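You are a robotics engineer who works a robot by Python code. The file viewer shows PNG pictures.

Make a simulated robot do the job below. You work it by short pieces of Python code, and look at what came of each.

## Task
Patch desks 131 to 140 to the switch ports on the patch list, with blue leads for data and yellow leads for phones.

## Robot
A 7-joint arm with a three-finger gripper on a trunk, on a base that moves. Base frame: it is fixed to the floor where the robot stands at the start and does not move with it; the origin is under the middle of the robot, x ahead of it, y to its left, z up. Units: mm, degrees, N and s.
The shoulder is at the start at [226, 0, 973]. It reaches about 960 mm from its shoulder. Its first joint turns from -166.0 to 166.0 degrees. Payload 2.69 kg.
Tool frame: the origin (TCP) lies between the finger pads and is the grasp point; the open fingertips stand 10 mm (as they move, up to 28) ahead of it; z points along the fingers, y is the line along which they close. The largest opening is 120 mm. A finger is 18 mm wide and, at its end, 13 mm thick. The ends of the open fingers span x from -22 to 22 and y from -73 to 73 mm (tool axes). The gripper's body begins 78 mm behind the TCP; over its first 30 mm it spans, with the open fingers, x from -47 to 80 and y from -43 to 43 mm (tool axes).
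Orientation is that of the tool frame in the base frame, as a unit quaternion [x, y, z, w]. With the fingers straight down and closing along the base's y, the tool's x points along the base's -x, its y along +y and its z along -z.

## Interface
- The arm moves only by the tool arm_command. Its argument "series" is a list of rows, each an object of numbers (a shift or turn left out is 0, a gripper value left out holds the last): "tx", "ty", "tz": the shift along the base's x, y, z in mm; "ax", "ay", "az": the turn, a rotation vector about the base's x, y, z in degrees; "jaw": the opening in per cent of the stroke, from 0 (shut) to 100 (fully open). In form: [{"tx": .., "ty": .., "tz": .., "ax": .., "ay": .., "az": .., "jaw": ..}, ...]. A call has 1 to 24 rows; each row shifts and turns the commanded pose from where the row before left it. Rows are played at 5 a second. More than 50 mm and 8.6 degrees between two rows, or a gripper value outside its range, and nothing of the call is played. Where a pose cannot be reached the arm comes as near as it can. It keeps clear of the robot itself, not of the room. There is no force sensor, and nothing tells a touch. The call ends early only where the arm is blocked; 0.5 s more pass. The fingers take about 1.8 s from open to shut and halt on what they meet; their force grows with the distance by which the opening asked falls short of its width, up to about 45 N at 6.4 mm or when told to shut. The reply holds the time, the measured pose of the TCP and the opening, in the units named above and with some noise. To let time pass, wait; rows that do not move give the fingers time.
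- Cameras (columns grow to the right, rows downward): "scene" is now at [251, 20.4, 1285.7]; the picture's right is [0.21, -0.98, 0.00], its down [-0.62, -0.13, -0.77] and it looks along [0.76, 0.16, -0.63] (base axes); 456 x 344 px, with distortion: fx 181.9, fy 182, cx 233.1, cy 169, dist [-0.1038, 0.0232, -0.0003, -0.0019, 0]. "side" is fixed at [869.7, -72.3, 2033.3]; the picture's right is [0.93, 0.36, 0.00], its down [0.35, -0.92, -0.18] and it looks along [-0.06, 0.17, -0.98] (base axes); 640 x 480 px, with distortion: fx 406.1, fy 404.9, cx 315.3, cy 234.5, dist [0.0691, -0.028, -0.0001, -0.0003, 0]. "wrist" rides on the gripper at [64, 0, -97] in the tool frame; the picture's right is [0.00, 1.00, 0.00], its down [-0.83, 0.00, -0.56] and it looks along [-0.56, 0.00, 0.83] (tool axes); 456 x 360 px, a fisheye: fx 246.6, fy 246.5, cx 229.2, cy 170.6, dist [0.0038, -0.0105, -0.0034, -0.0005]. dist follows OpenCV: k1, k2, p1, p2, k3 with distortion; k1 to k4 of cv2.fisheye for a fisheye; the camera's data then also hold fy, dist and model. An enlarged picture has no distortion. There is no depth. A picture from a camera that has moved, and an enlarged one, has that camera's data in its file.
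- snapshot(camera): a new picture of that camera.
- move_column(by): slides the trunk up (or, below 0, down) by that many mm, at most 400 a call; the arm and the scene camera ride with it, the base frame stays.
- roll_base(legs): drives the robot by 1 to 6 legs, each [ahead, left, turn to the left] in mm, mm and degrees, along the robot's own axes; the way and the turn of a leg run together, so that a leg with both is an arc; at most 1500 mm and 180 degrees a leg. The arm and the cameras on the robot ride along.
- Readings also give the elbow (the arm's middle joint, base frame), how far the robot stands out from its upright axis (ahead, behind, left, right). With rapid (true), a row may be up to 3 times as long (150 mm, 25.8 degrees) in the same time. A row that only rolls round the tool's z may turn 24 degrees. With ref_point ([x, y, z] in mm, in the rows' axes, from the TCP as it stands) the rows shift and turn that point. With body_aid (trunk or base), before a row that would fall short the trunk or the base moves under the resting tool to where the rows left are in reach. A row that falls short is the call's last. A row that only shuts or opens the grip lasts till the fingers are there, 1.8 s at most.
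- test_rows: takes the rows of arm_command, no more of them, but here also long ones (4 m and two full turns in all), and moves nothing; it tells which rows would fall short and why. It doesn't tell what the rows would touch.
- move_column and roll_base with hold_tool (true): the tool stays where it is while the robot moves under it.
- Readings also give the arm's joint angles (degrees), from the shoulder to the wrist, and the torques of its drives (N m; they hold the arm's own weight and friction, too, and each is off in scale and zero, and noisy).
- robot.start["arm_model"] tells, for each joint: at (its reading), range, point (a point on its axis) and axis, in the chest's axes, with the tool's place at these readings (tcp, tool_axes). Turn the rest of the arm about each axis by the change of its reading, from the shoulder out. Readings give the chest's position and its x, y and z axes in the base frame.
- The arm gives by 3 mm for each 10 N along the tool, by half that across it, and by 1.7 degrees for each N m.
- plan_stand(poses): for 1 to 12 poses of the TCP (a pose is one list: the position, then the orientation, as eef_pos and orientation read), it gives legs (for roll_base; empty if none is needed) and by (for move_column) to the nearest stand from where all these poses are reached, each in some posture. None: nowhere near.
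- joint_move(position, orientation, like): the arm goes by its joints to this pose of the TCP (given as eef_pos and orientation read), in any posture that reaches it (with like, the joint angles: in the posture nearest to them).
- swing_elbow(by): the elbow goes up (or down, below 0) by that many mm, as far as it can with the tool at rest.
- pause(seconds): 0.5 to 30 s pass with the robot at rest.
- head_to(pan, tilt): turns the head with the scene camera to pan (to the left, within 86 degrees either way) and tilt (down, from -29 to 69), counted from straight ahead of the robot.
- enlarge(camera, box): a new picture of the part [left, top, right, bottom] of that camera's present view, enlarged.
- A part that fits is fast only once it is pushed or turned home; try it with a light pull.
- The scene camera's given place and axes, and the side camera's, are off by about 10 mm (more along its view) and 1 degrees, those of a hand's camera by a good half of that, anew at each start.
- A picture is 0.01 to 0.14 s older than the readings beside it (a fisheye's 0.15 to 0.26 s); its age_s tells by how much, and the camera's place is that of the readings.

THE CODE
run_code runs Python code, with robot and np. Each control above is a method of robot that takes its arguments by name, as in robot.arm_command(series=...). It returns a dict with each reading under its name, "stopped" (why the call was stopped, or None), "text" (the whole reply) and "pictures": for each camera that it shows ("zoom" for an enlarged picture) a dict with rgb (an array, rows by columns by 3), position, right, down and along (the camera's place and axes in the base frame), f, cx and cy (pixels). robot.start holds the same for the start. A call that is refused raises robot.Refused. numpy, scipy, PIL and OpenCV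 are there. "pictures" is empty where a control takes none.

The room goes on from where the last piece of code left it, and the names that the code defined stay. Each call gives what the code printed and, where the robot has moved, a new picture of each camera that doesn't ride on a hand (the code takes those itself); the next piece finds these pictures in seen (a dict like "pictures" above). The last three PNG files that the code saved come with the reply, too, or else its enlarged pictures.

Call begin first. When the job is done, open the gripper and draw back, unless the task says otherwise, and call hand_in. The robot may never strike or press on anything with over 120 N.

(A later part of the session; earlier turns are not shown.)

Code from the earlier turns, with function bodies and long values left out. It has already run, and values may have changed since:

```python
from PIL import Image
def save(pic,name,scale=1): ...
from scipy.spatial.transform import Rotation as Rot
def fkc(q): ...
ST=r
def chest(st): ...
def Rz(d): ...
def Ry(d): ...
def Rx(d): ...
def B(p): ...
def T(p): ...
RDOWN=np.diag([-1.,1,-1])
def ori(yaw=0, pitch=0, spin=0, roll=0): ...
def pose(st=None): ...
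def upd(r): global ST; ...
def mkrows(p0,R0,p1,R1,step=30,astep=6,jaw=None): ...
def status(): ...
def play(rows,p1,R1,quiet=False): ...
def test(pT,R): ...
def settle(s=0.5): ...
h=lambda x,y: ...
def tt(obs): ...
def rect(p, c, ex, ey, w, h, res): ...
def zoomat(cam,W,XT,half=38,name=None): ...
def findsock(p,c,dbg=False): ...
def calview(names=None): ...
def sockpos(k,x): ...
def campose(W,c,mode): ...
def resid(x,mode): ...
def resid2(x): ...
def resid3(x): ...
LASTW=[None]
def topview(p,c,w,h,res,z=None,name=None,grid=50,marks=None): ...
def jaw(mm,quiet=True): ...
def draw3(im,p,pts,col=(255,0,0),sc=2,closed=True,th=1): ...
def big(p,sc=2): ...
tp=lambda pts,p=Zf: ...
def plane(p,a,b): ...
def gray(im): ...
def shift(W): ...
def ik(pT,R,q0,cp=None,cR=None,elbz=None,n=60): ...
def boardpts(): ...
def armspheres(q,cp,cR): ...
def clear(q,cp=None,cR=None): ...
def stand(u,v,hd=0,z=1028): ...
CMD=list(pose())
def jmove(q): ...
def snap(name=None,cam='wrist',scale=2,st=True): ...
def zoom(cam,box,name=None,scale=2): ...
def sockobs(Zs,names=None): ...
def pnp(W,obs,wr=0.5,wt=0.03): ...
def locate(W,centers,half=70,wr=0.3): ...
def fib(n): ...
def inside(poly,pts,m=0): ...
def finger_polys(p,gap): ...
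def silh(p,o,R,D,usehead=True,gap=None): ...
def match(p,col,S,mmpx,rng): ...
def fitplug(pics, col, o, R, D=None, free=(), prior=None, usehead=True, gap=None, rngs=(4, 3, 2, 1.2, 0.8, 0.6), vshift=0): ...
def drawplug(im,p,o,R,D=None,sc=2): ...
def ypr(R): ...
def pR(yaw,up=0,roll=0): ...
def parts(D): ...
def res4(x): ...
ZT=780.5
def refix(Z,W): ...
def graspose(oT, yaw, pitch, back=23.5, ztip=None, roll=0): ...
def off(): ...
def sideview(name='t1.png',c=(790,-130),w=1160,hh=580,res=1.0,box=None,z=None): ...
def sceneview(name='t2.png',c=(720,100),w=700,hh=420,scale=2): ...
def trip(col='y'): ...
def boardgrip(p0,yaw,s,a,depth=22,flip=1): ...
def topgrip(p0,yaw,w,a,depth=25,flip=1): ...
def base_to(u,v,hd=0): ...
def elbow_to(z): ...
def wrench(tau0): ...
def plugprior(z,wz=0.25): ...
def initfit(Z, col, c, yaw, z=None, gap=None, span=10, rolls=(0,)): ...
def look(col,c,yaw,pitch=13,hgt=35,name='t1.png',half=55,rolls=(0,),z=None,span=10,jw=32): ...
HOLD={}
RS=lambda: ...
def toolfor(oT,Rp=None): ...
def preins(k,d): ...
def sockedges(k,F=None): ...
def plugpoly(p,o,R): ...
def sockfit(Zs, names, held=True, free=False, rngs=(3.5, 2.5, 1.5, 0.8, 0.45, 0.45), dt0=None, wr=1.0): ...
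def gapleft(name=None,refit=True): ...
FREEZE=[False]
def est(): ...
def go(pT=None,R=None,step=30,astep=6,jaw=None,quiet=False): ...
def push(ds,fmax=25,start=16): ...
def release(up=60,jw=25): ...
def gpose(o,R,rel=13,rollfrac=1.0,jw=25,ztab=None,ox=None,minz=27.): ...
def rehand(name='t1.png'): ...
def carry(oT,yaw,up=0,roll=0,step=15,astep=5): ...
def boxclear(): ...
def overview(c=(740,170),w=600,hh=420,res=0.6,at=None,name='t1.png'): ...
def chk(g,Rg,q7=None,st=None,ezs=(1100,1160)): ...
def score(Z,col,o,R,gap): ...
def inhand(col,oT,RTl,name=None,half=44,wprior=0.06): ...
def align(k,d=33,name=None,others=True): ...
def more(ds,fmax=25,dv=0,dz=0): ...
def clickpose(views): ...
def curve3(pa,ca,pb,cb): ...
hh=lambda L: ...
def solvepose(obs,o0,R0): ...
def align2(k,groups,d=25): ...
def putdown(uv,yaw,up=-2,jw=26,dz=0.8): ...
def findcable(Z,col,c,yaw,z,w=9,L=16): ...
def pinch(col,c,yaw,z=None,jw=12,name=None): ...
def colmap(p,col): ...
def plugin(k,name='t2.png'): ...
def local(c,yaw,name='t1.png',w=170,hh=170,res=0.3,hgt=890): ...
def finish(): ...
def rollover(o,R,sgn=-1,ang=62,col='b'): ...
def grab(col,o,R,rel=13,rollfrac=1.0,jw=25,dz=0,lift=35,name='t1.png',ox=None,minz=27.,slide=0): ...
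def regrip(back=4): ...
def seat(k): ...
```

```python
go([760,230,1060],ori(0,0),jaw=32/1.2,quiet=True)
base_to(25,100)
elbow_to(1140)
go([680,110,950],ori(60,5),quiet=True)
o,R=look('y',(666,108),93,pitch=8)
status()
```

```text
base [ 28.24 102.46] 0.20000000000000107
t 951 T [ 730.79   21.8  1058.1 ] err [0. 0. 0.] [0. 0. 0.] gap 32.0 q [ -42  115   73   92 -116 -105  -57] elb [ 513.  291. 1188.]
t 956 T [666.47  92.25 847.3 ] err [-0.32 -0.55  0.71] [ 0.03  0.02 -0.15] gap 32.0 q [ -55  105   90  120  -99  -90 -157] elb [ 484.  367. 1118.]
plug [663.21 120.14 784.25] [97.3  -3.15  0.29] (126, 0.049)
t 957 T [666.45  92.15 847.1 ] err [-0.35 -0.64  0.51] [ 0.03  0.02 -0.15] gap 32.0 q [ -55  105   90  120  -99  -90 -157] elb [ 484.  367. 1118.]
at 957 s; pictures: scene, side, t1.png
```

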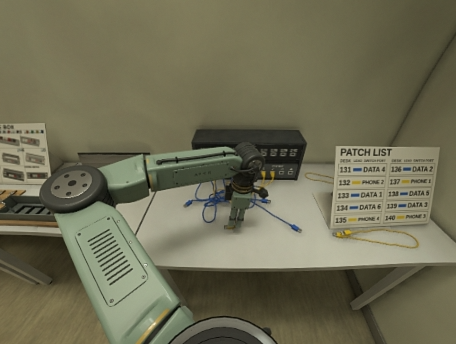

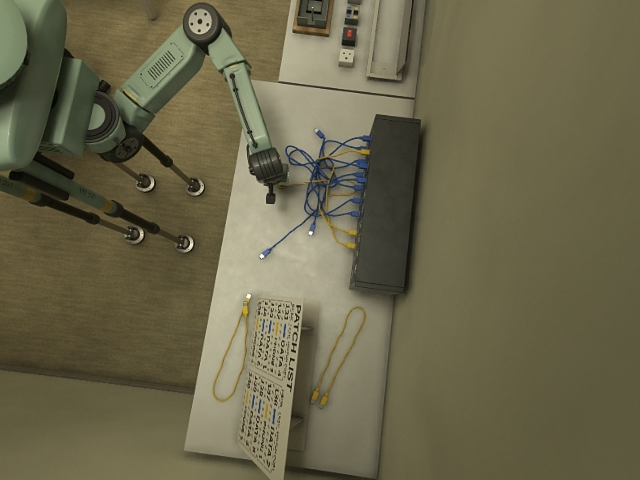

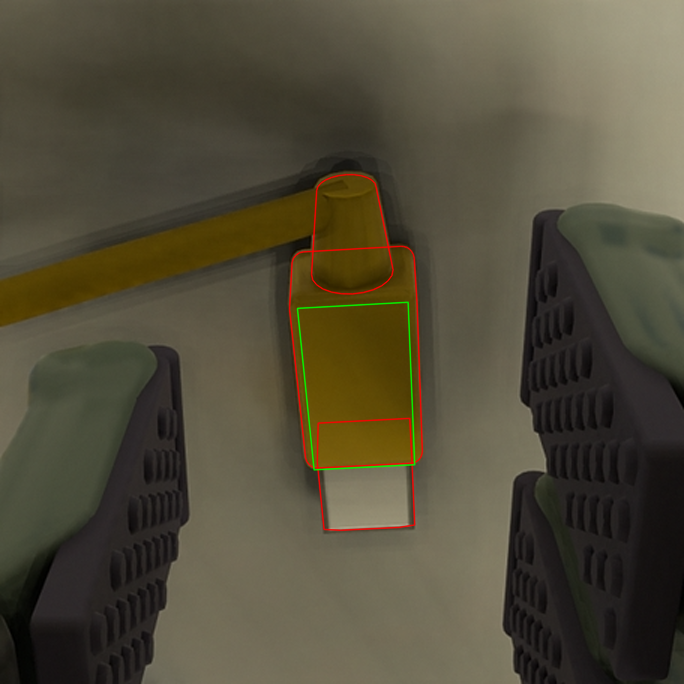

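```python
grab('y',o,R,rel=8,minz=25,lift=25,slide=12)
status()
```

```text
low -2.3 grip [-24.01   0.6   26.6 ]
down force [-0.6 -0.6 -2.3] gap 14.8
inhand [-16.62   0.65  29.36] score [np.float64(0.43), np.float64(0.4), np.float64(0.2), np.float64(0.19), np.float64(0.17)] (88, 0.077) gap 14.8
rel [ 0.07 11.72 -0.56]
t 964 T [666.73  94.65 834.4 ] err [0.03 0.74 1.14] [-0.2  -0.16 -0.18] gap 14.8 q [ -57  103   91  120  -99  -88 -160] elb [ 474.  379. 1104.]
at 964 s; pictures: scene, side, t1.png
```

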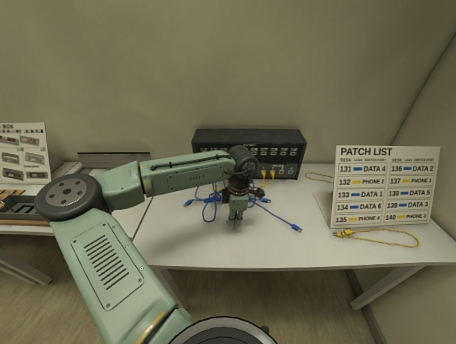

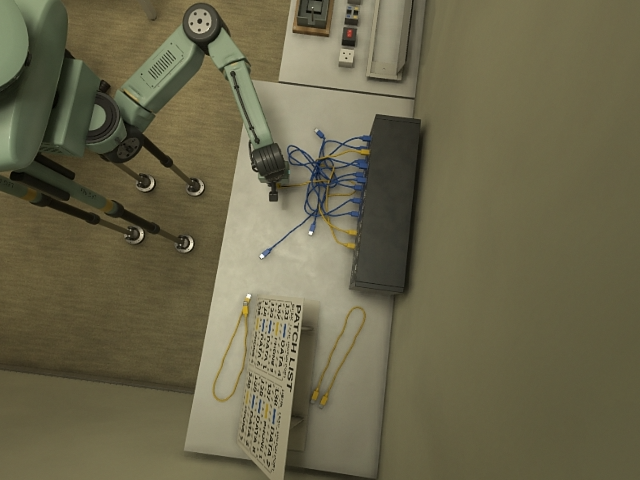

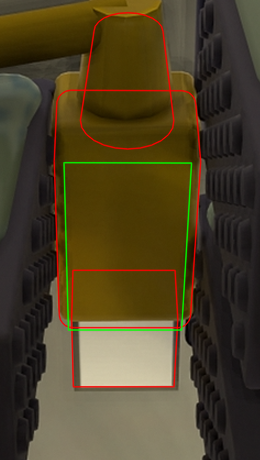

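```python
rehand(None); rehand('t1.png')
carry([680,80,815],0,step=10,astep=7)
carry([680,55,812],-80,step=10,astep=7)
carry([680,40,805],-145,step=10,astep=7)
putdown((678,38),-145)
o,R=look('y',(678+10,38+7),-145,pitch=8,name='t2.png')
```

```text
inhand [-14.11   0.75  26.41] score [np.float64(0.71), np.float64(0.7), np.float64(0.7), np.float64(0.7), np.float64(0.7)] (117, 0.061) gap 14.8
rel [ 0.82  8.23 -0.6 ]
inhand [-14.04   0.74  26.28] score [np.float64(0.69), np.float64(0.69), np.float64(0.69), np.float64(0.69), np.float64(0.69)] (117, 0.061) gap 14.8
rel [ 0.81  8.3  -0.69]
t 978 T [699.96  54.61 845.9 ] err [-0.51  0.87 -0.69] [-0.01 -0.32 -0.15] gap 32.4 q [ -51   90   84  109 -100  -95   86] elb [ 507.  359. 1041.]
plug [674.32  31.04 794.4 ] [-124.74   13.52   10.74] (144, 0.183)
at 978 s; pictures: scene, side, t1.png, t2.png
```

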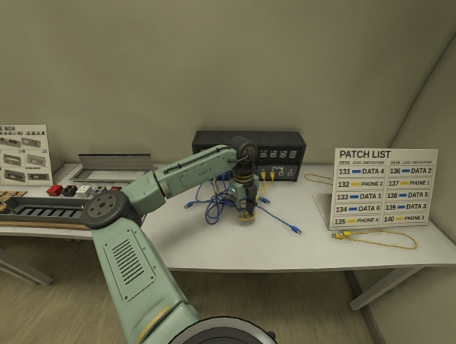

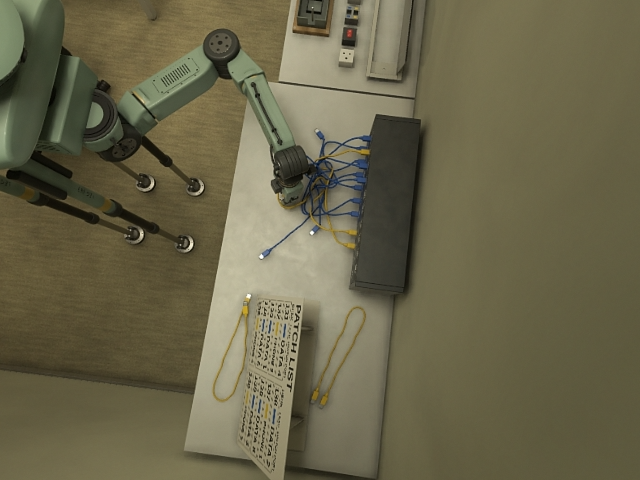

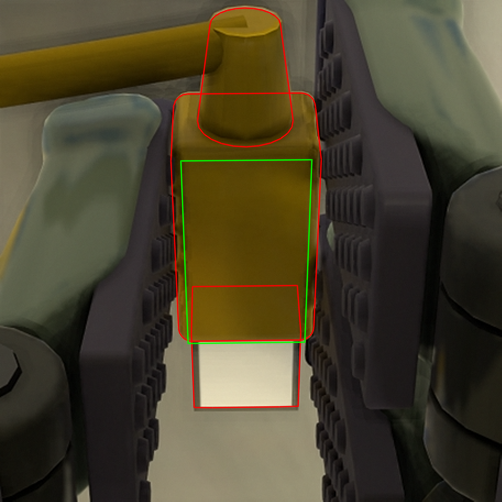

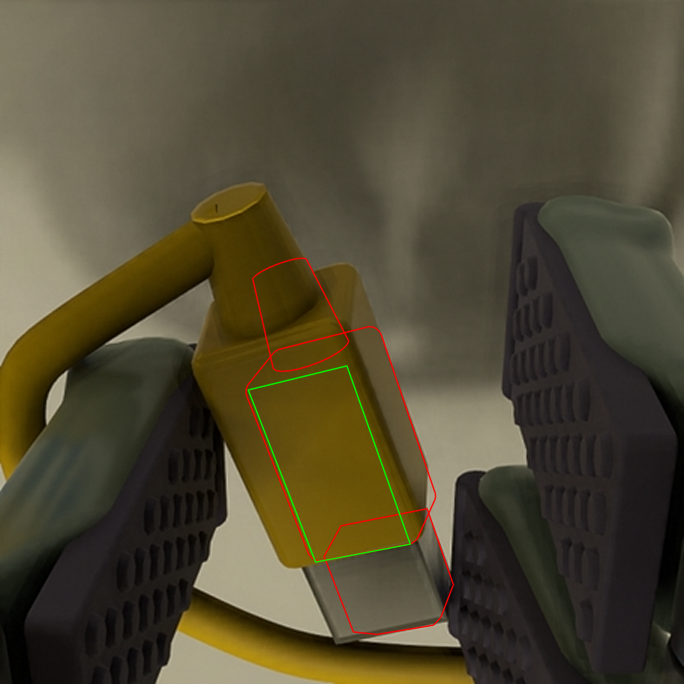

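```python
W=snap('t1.png')
sceneview('t2.png',c=(700,50),w=260,hh=200)
S=snap(cam='scene'); zoomat('scene',S,[700,54,815],110); Z=zoomat('scene',S,[700,54,815],110); save(Z,'t3.png',2)
```

```text
at 979 s; pictures: scene, side, t1.png, t2.png, t3.png
```

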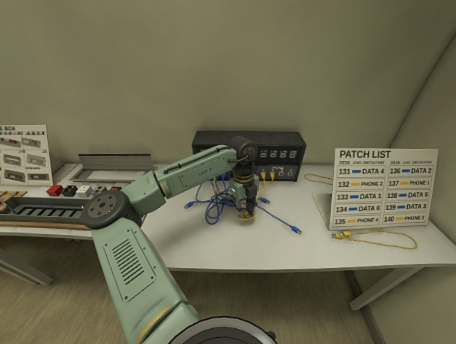

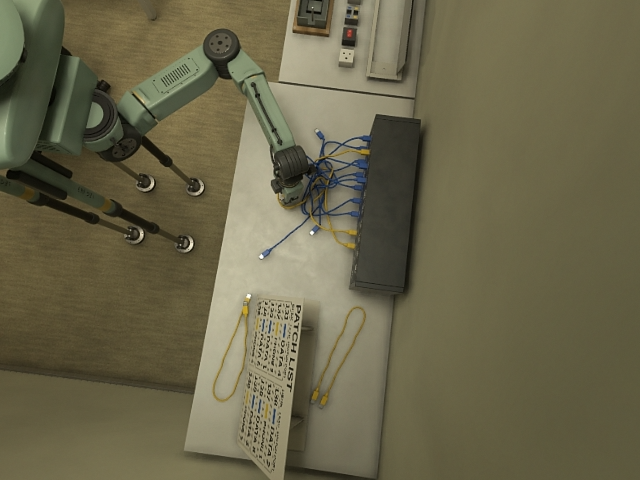

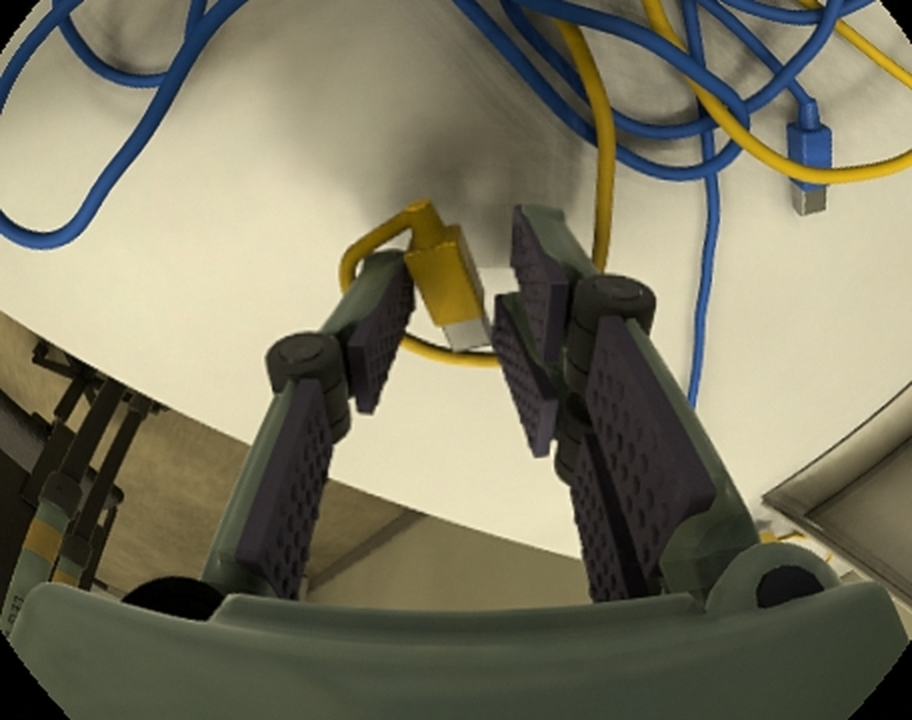

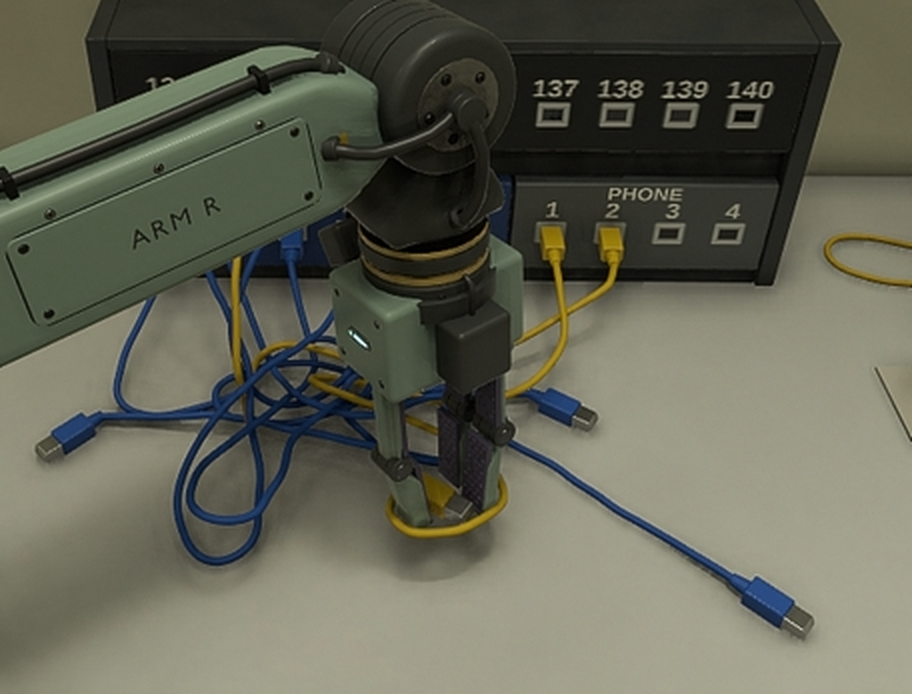

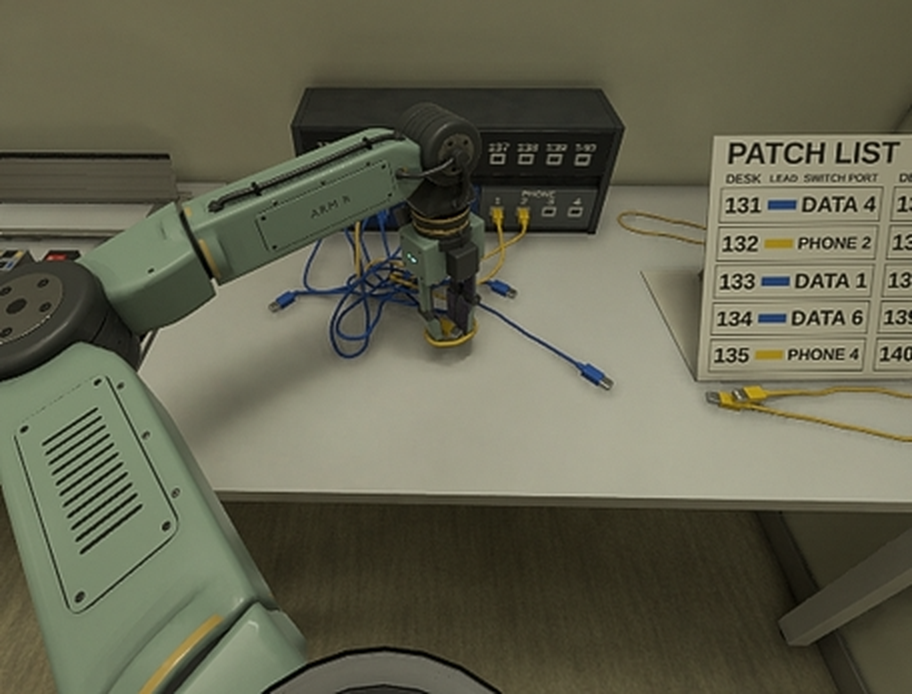

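```python
print(jaw(22)); print(jaw(0))
W=snap('t1.png')
sceneview('t2.png',c=(700,50),w=260,hh=200)
```

```text
22.4
14.9
at 982 s; pictures: scene, side, t1.png, t2.png
```

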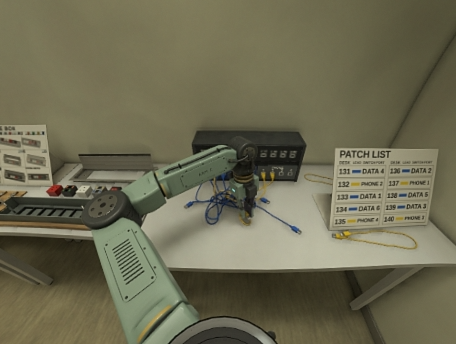

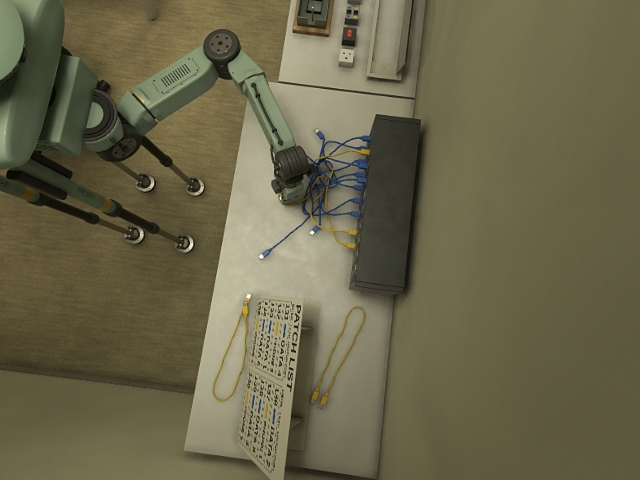

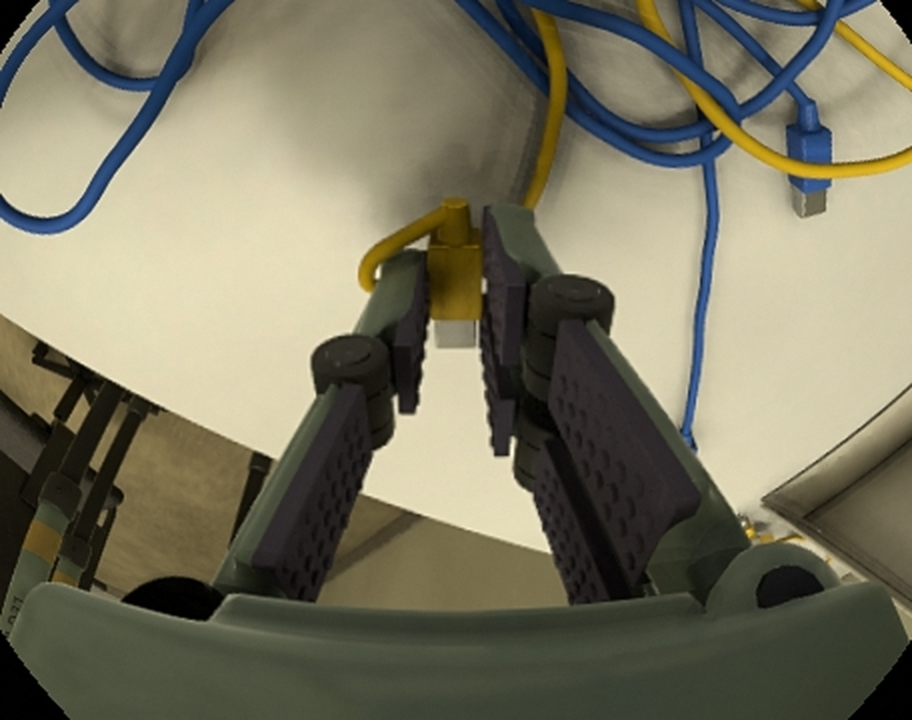

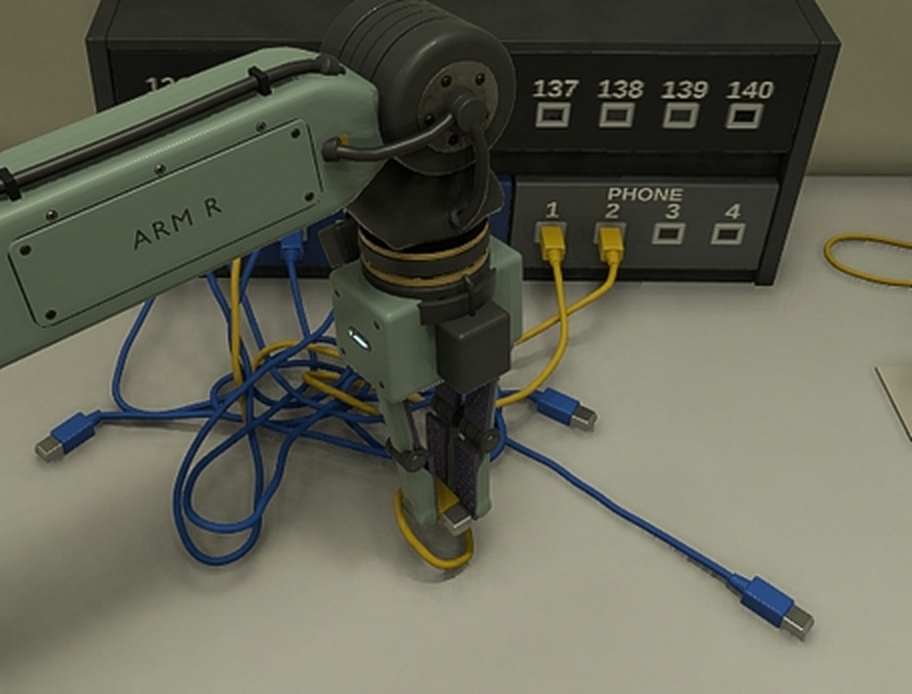

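```python
HOLD.update(o=np.array([-18,0.6,24.]),R=RDOWN.T@Ry(20).T if False else HOLD['R'])
p=T(CMD[0]); 
go(p+[-25,-10,30],ori(-145,0),step=8,quiet=True)
go(p+[-70,-20,30],step=8,quiet=True)
W=snap('t1.png')
sceneview('t2.png',c=(700,50),w=320,hh=260)
status()
```

```text
t 987 T [630.02  34.03 875.9 ] err [-0.45  0.3  -0.69] [-0.02  0.11 -0.04] gap 14.9 q [-53  94  80 126 -99 -96  71] elb [ 498.  368. 1065.]
at 987 s; pictures: scene, side, t1.png, t2.png
```

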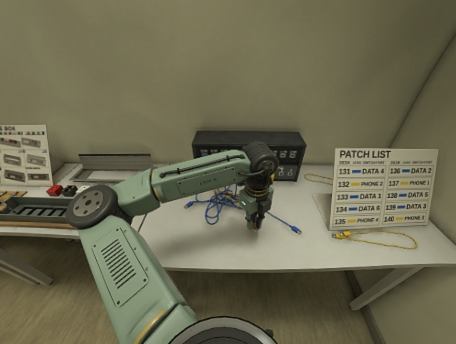

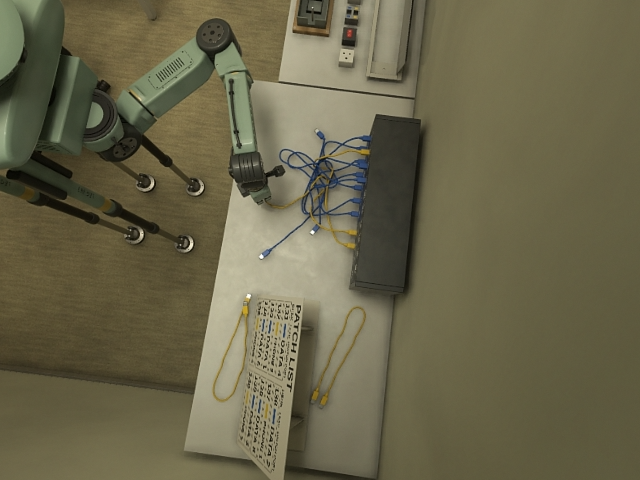

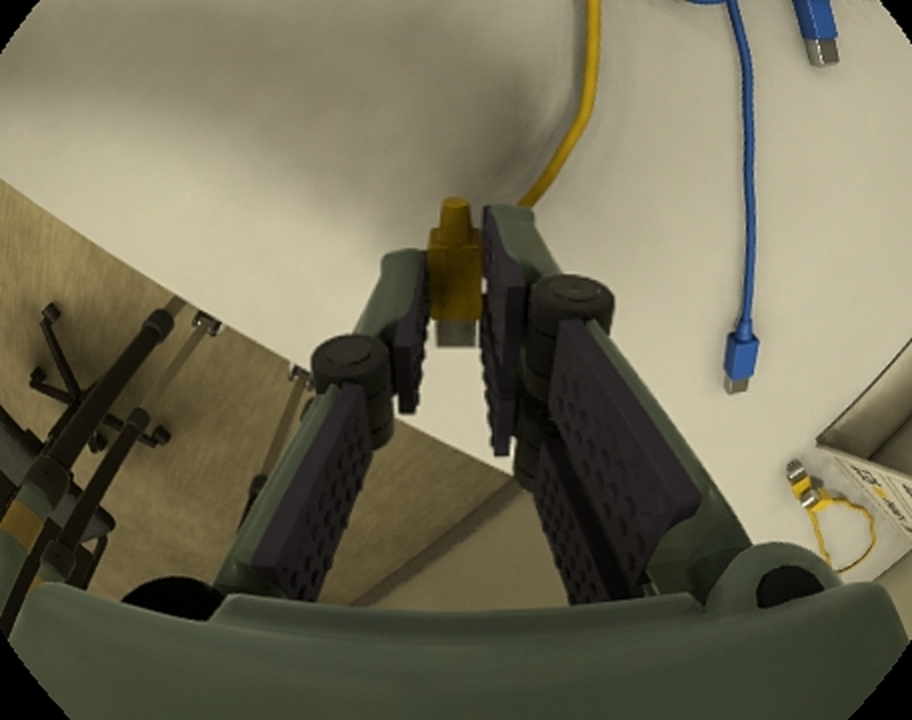

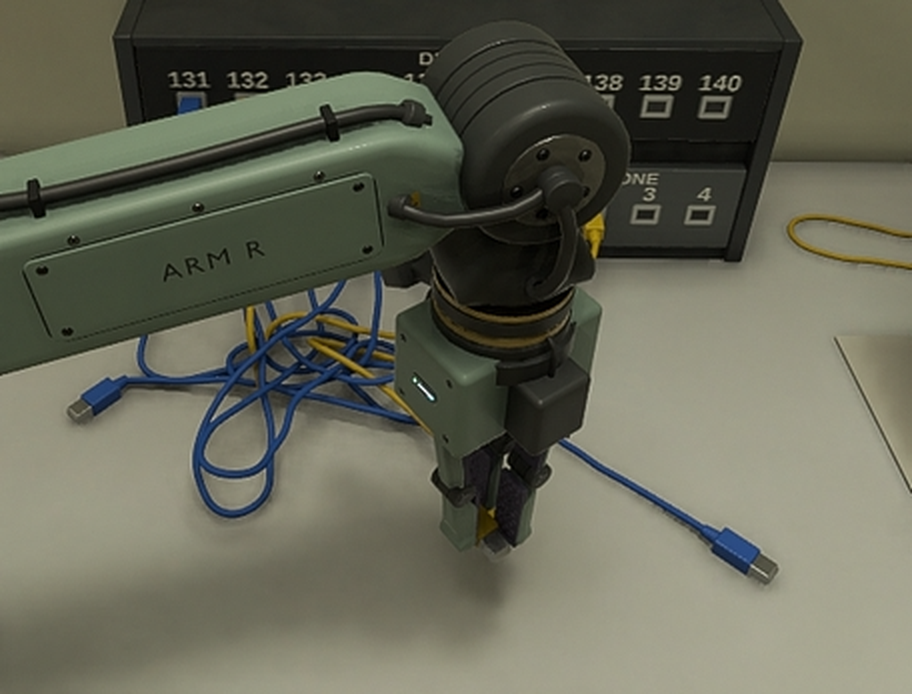

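```python
def refit(name='t1.png',xs=(-14,-18,-22),zs=(20,24,28),rels=(-10,5,20)):
    W=snap(); Z=zoom('wrist',[185,90,273,200]); gap=ST['finger_gap']+1; res=[]; col=HOLD['col']
    for x in xs:
      for z in zs:
        for rel in rels:
            o0=W['tcp']+W['tR']@[x,0.6,z]; R0=W['tR']@RDOWN.T@Ry(rel)
            res.append((score(Z,col,o0,R0,gap),o0,R0))
    res.sort(key=lambda a:-a[0]); out=[]
    for _,o0,R0 in res[:12]:
        o,R,_,q,_=fitplug([Z],col,o0,R0,gap=gap,prior=lambda o,R:np.r_[(o-o0)*0.04,Rot.from_matrix(R@R0.T).as_rotvec(degrees=True)*0.015],rngs=(4,2.5,1.5,1.0,0.6,0.5))
        out.append((score(Z,col,o,R,gap),o,R,q))
    out.sort(key=lambda a:-a[0])
    for sc,o,R,q in out[:4]: print(round(sc,2),(o-W['tcp'])@W['tR'],Rot.from_matrix(RDOWN@W['tR'].T@R).as_euler('ZYX',degrees=True),q)
    sc,o,R,q=out[0]; HOLD.update(o=(o-W['tcp'])@W['tR'],R=W['tR'].T@R,gap=ST['finger_gap'])
    Image.fromarray(drawplug(big(Z,1.3),Z,o,R,sc=1.3)).save(name)
refit()
```

```text
0.7 [-8.89  0.71 27.94] [0.93 8.05 1.04] (108, 0.035)
0.25 [-9.54 -1.78 14.68] [-3.9  1.  -3.1] (58, 0.094)
0.25 [-24.27   2.24  36.35] [ 2.26 -0.17  3.29] (40, 0.054)
0.24 [-9.   -2.34 12.74] [-4.68 -6.26 -9.01] (60, 0.092)
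at 987 s; pictures: scene, side, t1.png
```

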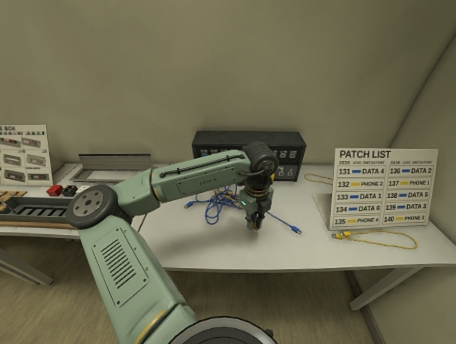

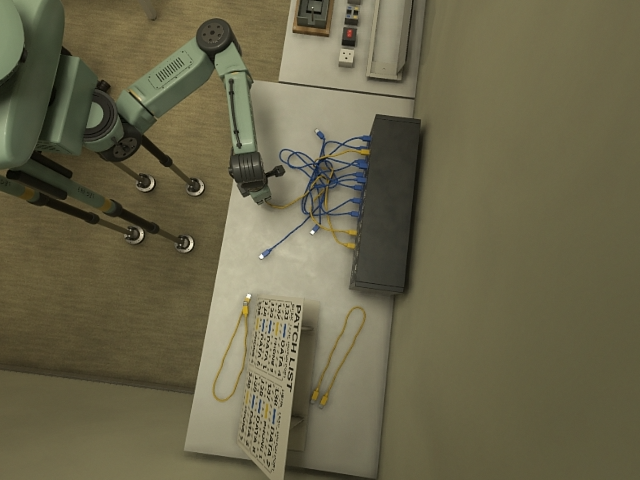

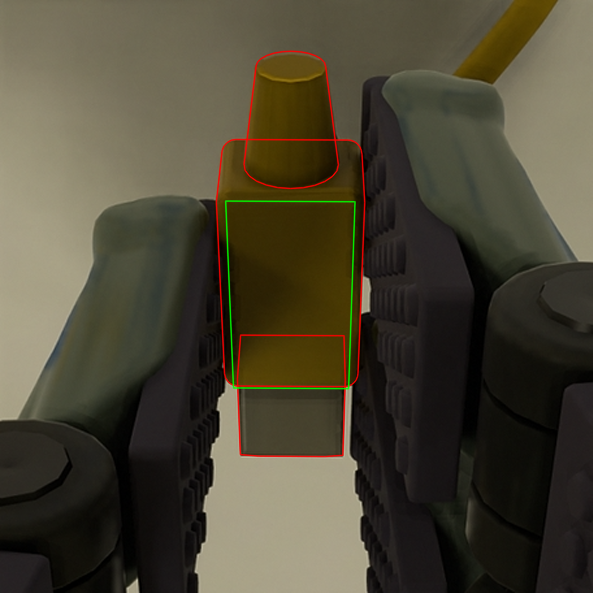

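```python
carry([600,15,835],-160,step=8)
carry([585,5,815],-160,step=8)
W=snap('t1.png')
sideview('t2.png',c=(740,100),w=520,hh=440,res=0.6)
```

```text
at 990 s; pictures: scene, side, t1.png, t2.png
```

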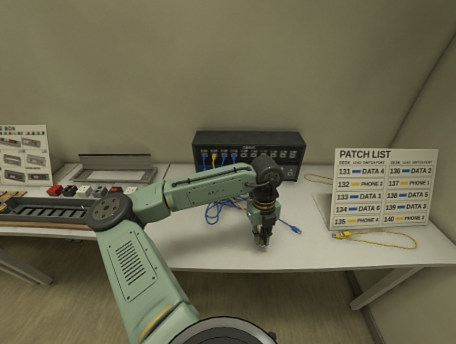

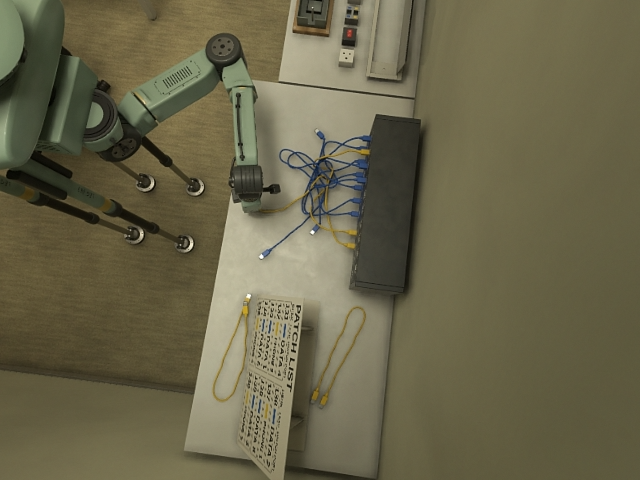

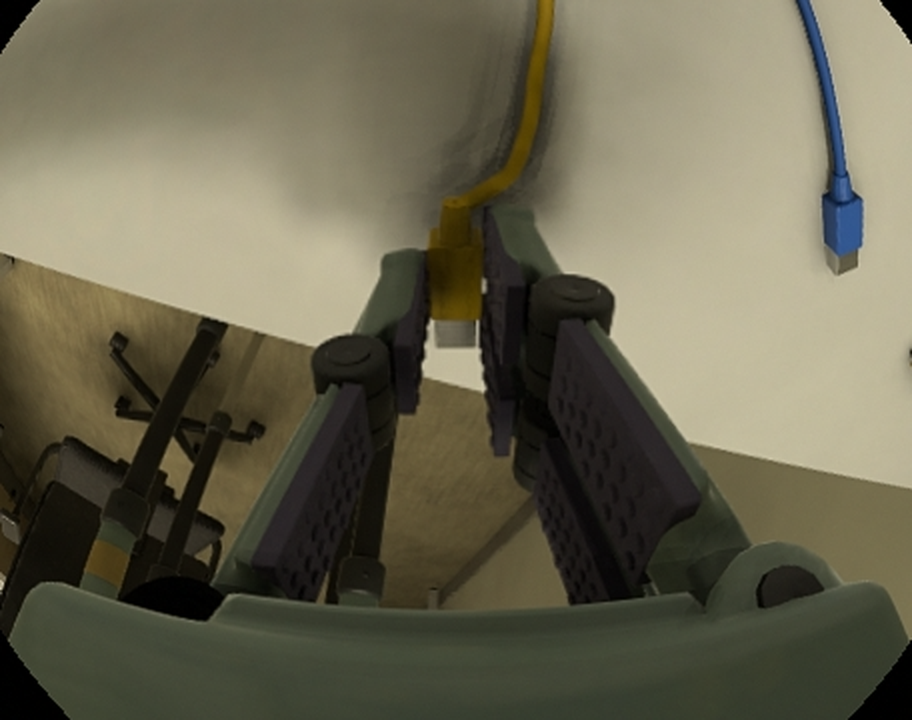

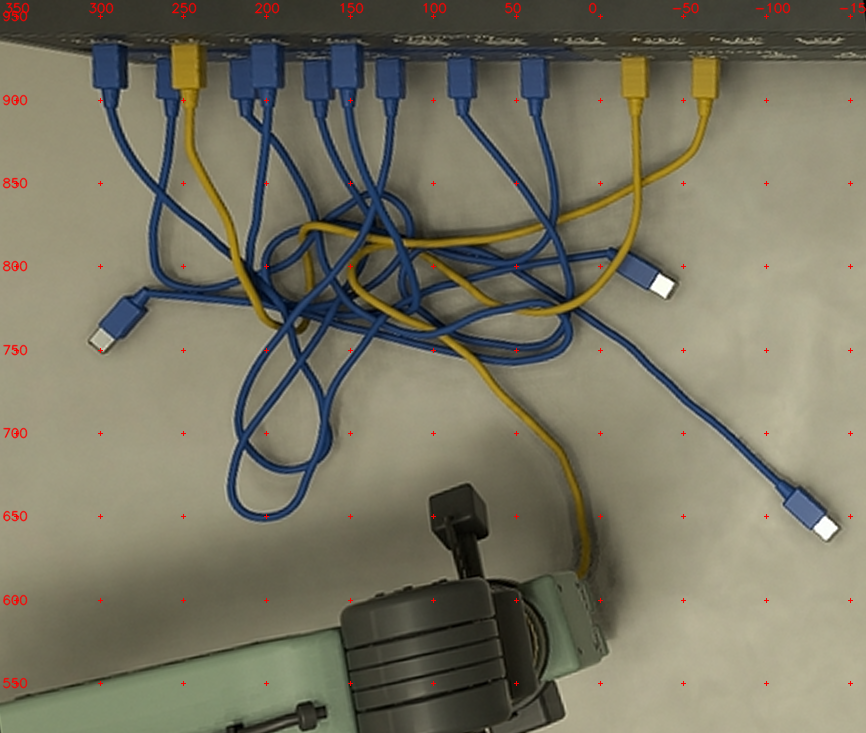

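```python
carry([572,8,803],-178,step=8)
putdown((568,8),-180)
elbow_to(1130)
o,R=look('y',(580,8),-180,pitch=8,name='t2.png')
```

```text
t 998 T [592.97   8.32 844.2 ] err [-2.26  0.32 -2.39] [-0.23 -0.01 -0.06] gap 31.3 q [ -50  102   89  126 -108  -86  105] elb [ 507.  349. 1112.]
numpy/_core/fromnumeric.py:3860: RuntimeWarning: Mean of empty slice.
  return _methods._mean(a, axis=axis, dtype=dtype,
numpy/_core/_methods.py:144: RuntimeWarning: invalid value encountered in scalar divide
  ret = ret.dtype.type(ret / rcount)
plug [578.28  13.85 786.6 ] [-162.   -0.    0.] (0, nan)
at 999 s; pictures: scene, side, t2.png
```

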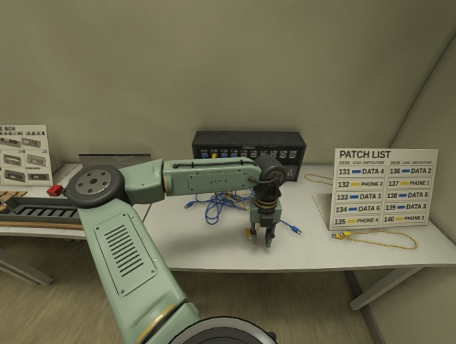

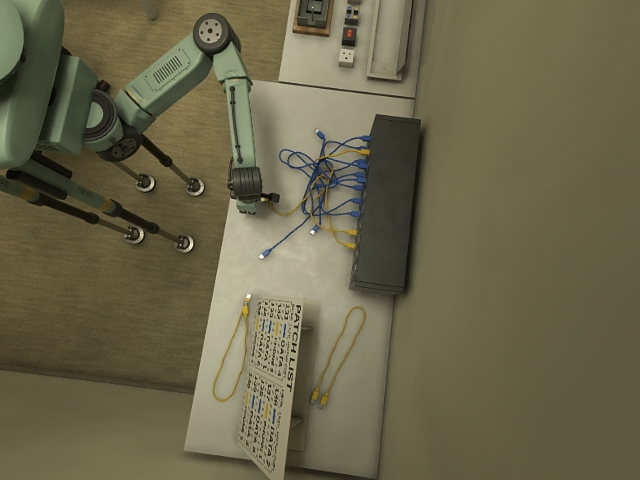

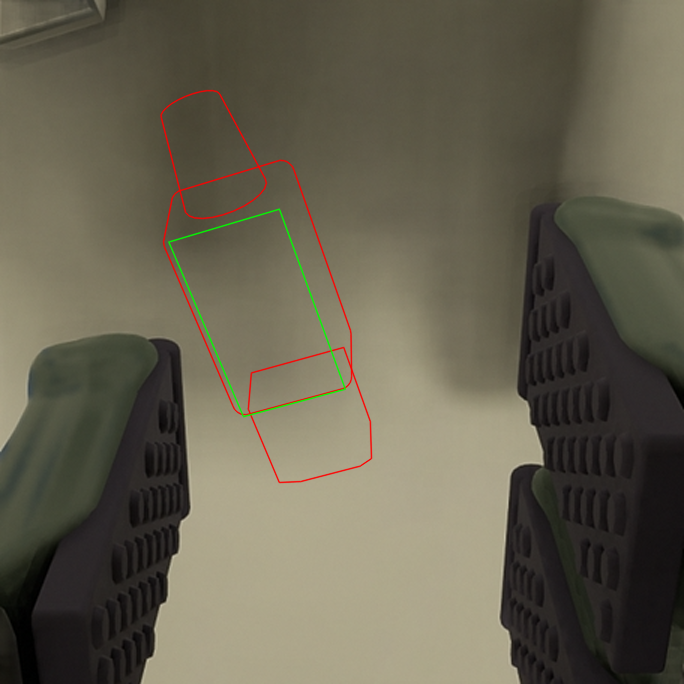

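```python
go([610,20,890],ori(-180,0),quiet=True); W=snap('t2.png'); topview(W,(650,30),260,260,0.4,name='t1.png',grid=20)
```

```text
at 1000 s; pictures: scene, side, t2.png, t1.png
```

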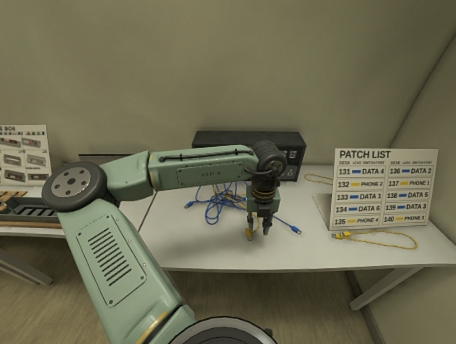

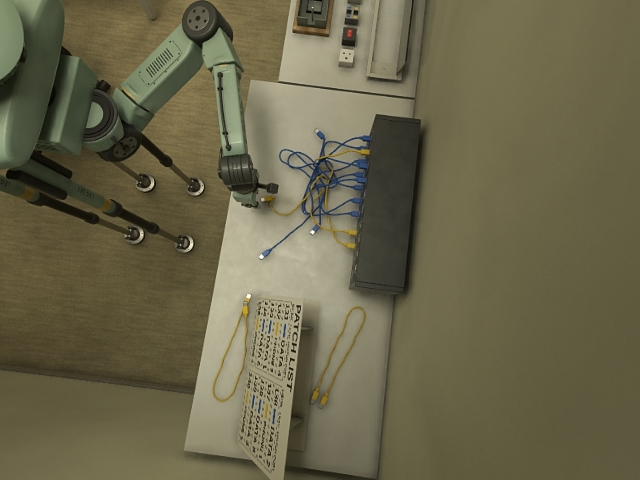

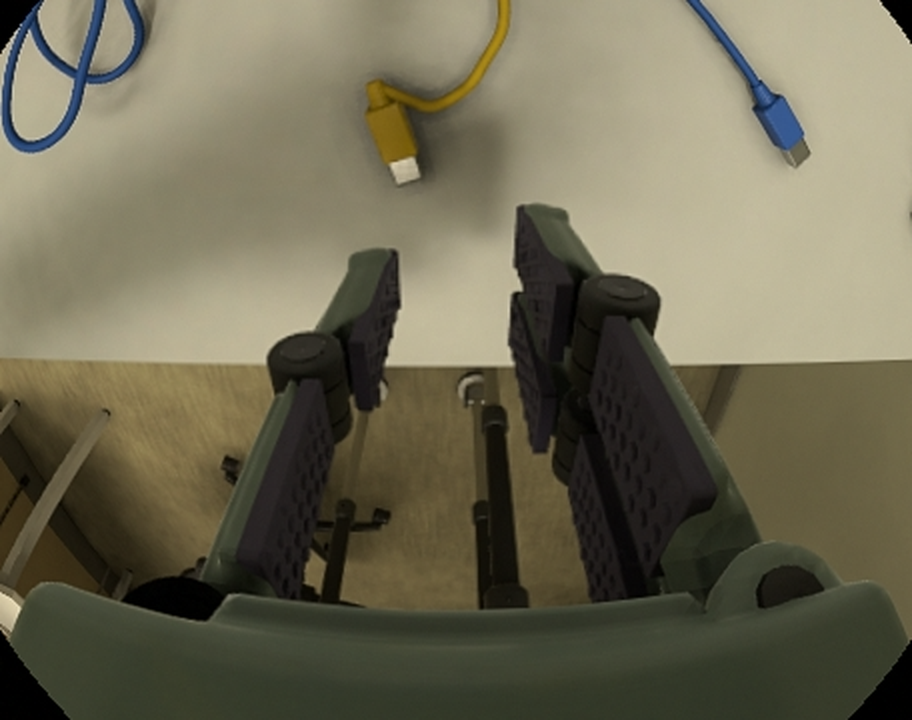

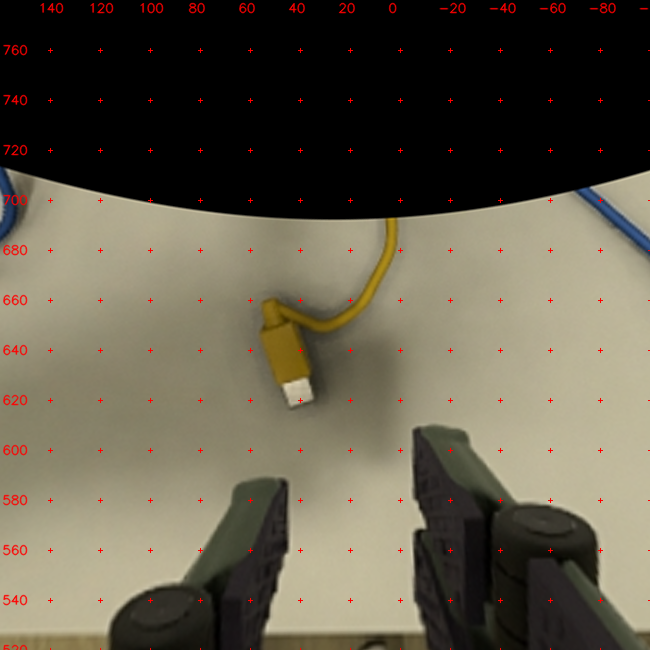

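```python
o,R=look('y',(638,46),-163,pitch=8,name='t2.png')
Z=zoomat('wrist',LASTW[0],[645,35,ZT+6],90); topview(Z,(645,35),120,120,0.2,name='t1.png',grid=10)
```

```text
t 1001 T [650.65  51.07 844.1 ] err [-1.91  0.62 -2.49] [ 0.23  0.2  -0.11] gap 31.3 q [ -53  100   90  117 -107  -87  100] elb [ 489.  364. 1100.]
plug [629.02  41.87 783.59] [-163.15  -10.02    0.17] (122, 0.03)
at 1002 s; pictures: scene, side, t2.png, t1.png
```

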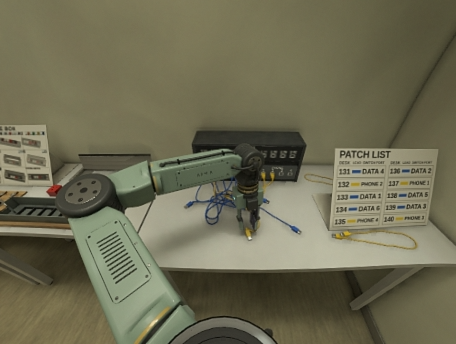

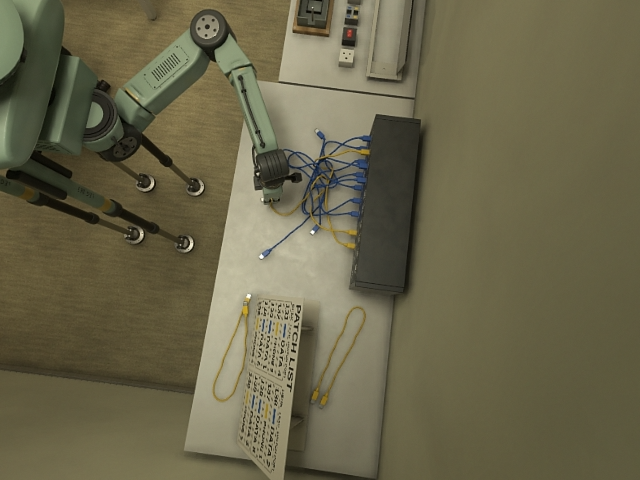

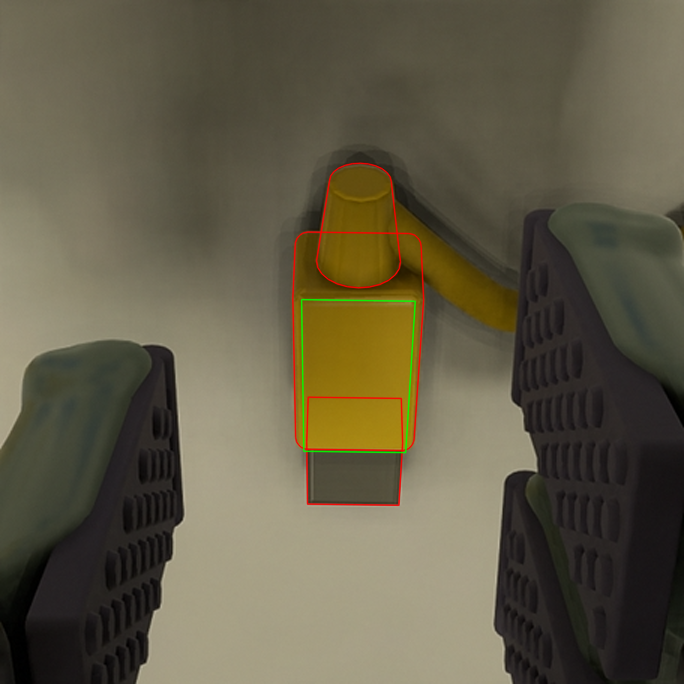

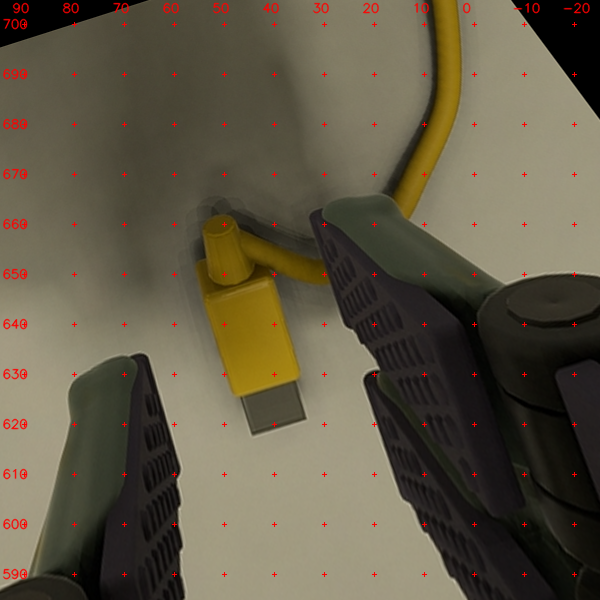

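```python
def swivel(o,R,dyaw,back=3,flip=True,lift=3,jw=24,shift=(0,0)):
    y=ypr(R)[0]; c=T(o-R[:,0]*back); J=T(o-R[:,0]*33); ty=y+180 if flip else y
    g=np.r_[c[:2],ZT+1.0+28]
    return g,J,ty
g,J,ty=swivel(o,R,-130); print(g,J,ty)
go(T(CMD[0])+[0,0,25],ori(-80,0),quiet=True); go(g+[0,0,45],ori(ty,0),jaw=24/1.2,quiet=True); settle(); est()
g=g-off(); go(g+[0,0,15],step=10,quiet=True); FREEZE[0]=True; t0=np.array(ST['joint torques']); go(g,step=5,quiet=True); settle(); print(wrench(t0)); print('gap',jaw(0))
W=snap('t1.png'); status()
```

```text
[631.85  42.73 809.5 ] [660.12  51.29 789.33] 16.84694271965256
[-0.19 -0.12  0.1 ]
gap 15.2
t 1015 T [632.54  43.92 810.3 ] err [-1.52  0.94 -0.59] [0.   0.   0.11] gap 15.2 q [-54 103  94 127 -98 -79 -88] elb [ 486.  369. 1109.]
at 1015 s; pictures: scene, side, t1.png
```

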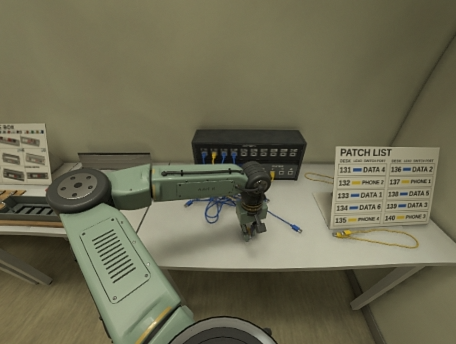

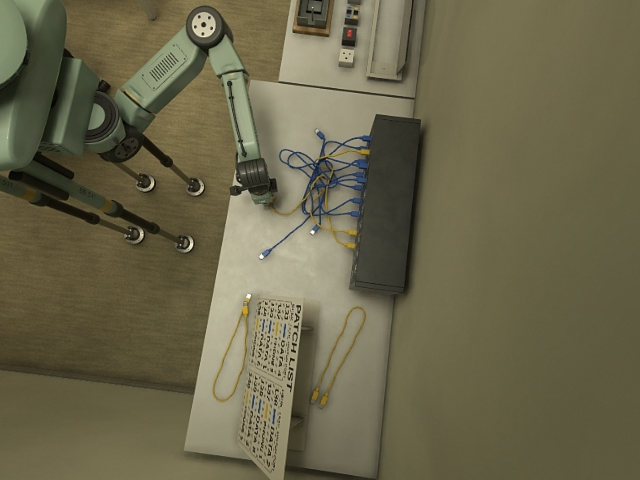

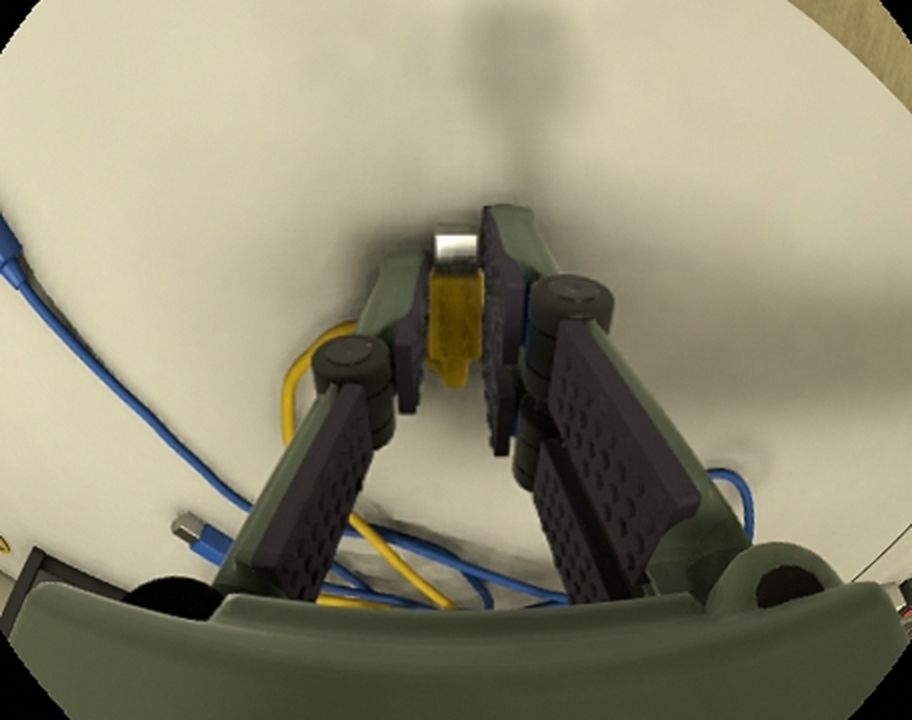

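```python
def arc(Jc,g0,ty,dyaw,lift=4,shift=(0,0),n=None):
    n=n or int(abs(dyaw)/7)+1; rows=[]; p,Rr=CMD[0],CMD[1]
    for i in range(1,n+1):
        a=dyaw*i/n; gi=np.r_[Jc[:2],0]+Rz(a)@(g0-np.r_[Jc[:2],0])+np.r_[np.array(shift)*i/n,lift]
        Ri=ori(ty+a,0); rows+=mkrows(p,Rr,B(gi),Ri,30,8,None); p,Rr=B(gi),Ri
    for k in range(0,len(rows),24): upd(robot.arm_command(series=rows[k:k+24]))
    CMD[0],CMD[1]=p,Rr; return gi
g0=T(CMD[0]); go(g0+[0,0,4],step=4,quiet=True)
gi=arc(J+(g0-T(pose()[0]))*[1,1,0],g0,ty,-132)
go(gi-[0,0,4],step=4,quiet=True); jaw(26); go(gi+[0,0,50],step=10,quiet=True); FREEZE[0]=False
go(T(CMD[0])+[0,0,10],ori(-20,0),quiet=True)
o,R=look('y',(669,70),65,pitch=8,name='t2.png',span=14)
Z=zoomat('wrist',LASTW[0],[660,55,ZT+6],90); topview(Z,(660,55),120,120,0.2,name='t1.png',grid=10)
```

```text
t 1030 T [662.72  56.97 844.8 ] err [ 0.15  0.77 -1.79] [-0.    0.02 -0.16] gap 32.5 q [ -51  107   91  123  -98  -86 -136] elb [ 491.  351. 1130.]
plug [674.13  80.34 783.74] [63.62 -9.71 -0.07] (125, 0.034)
at 1030 s; pictures: scene, side, t2.png, t1.png
```

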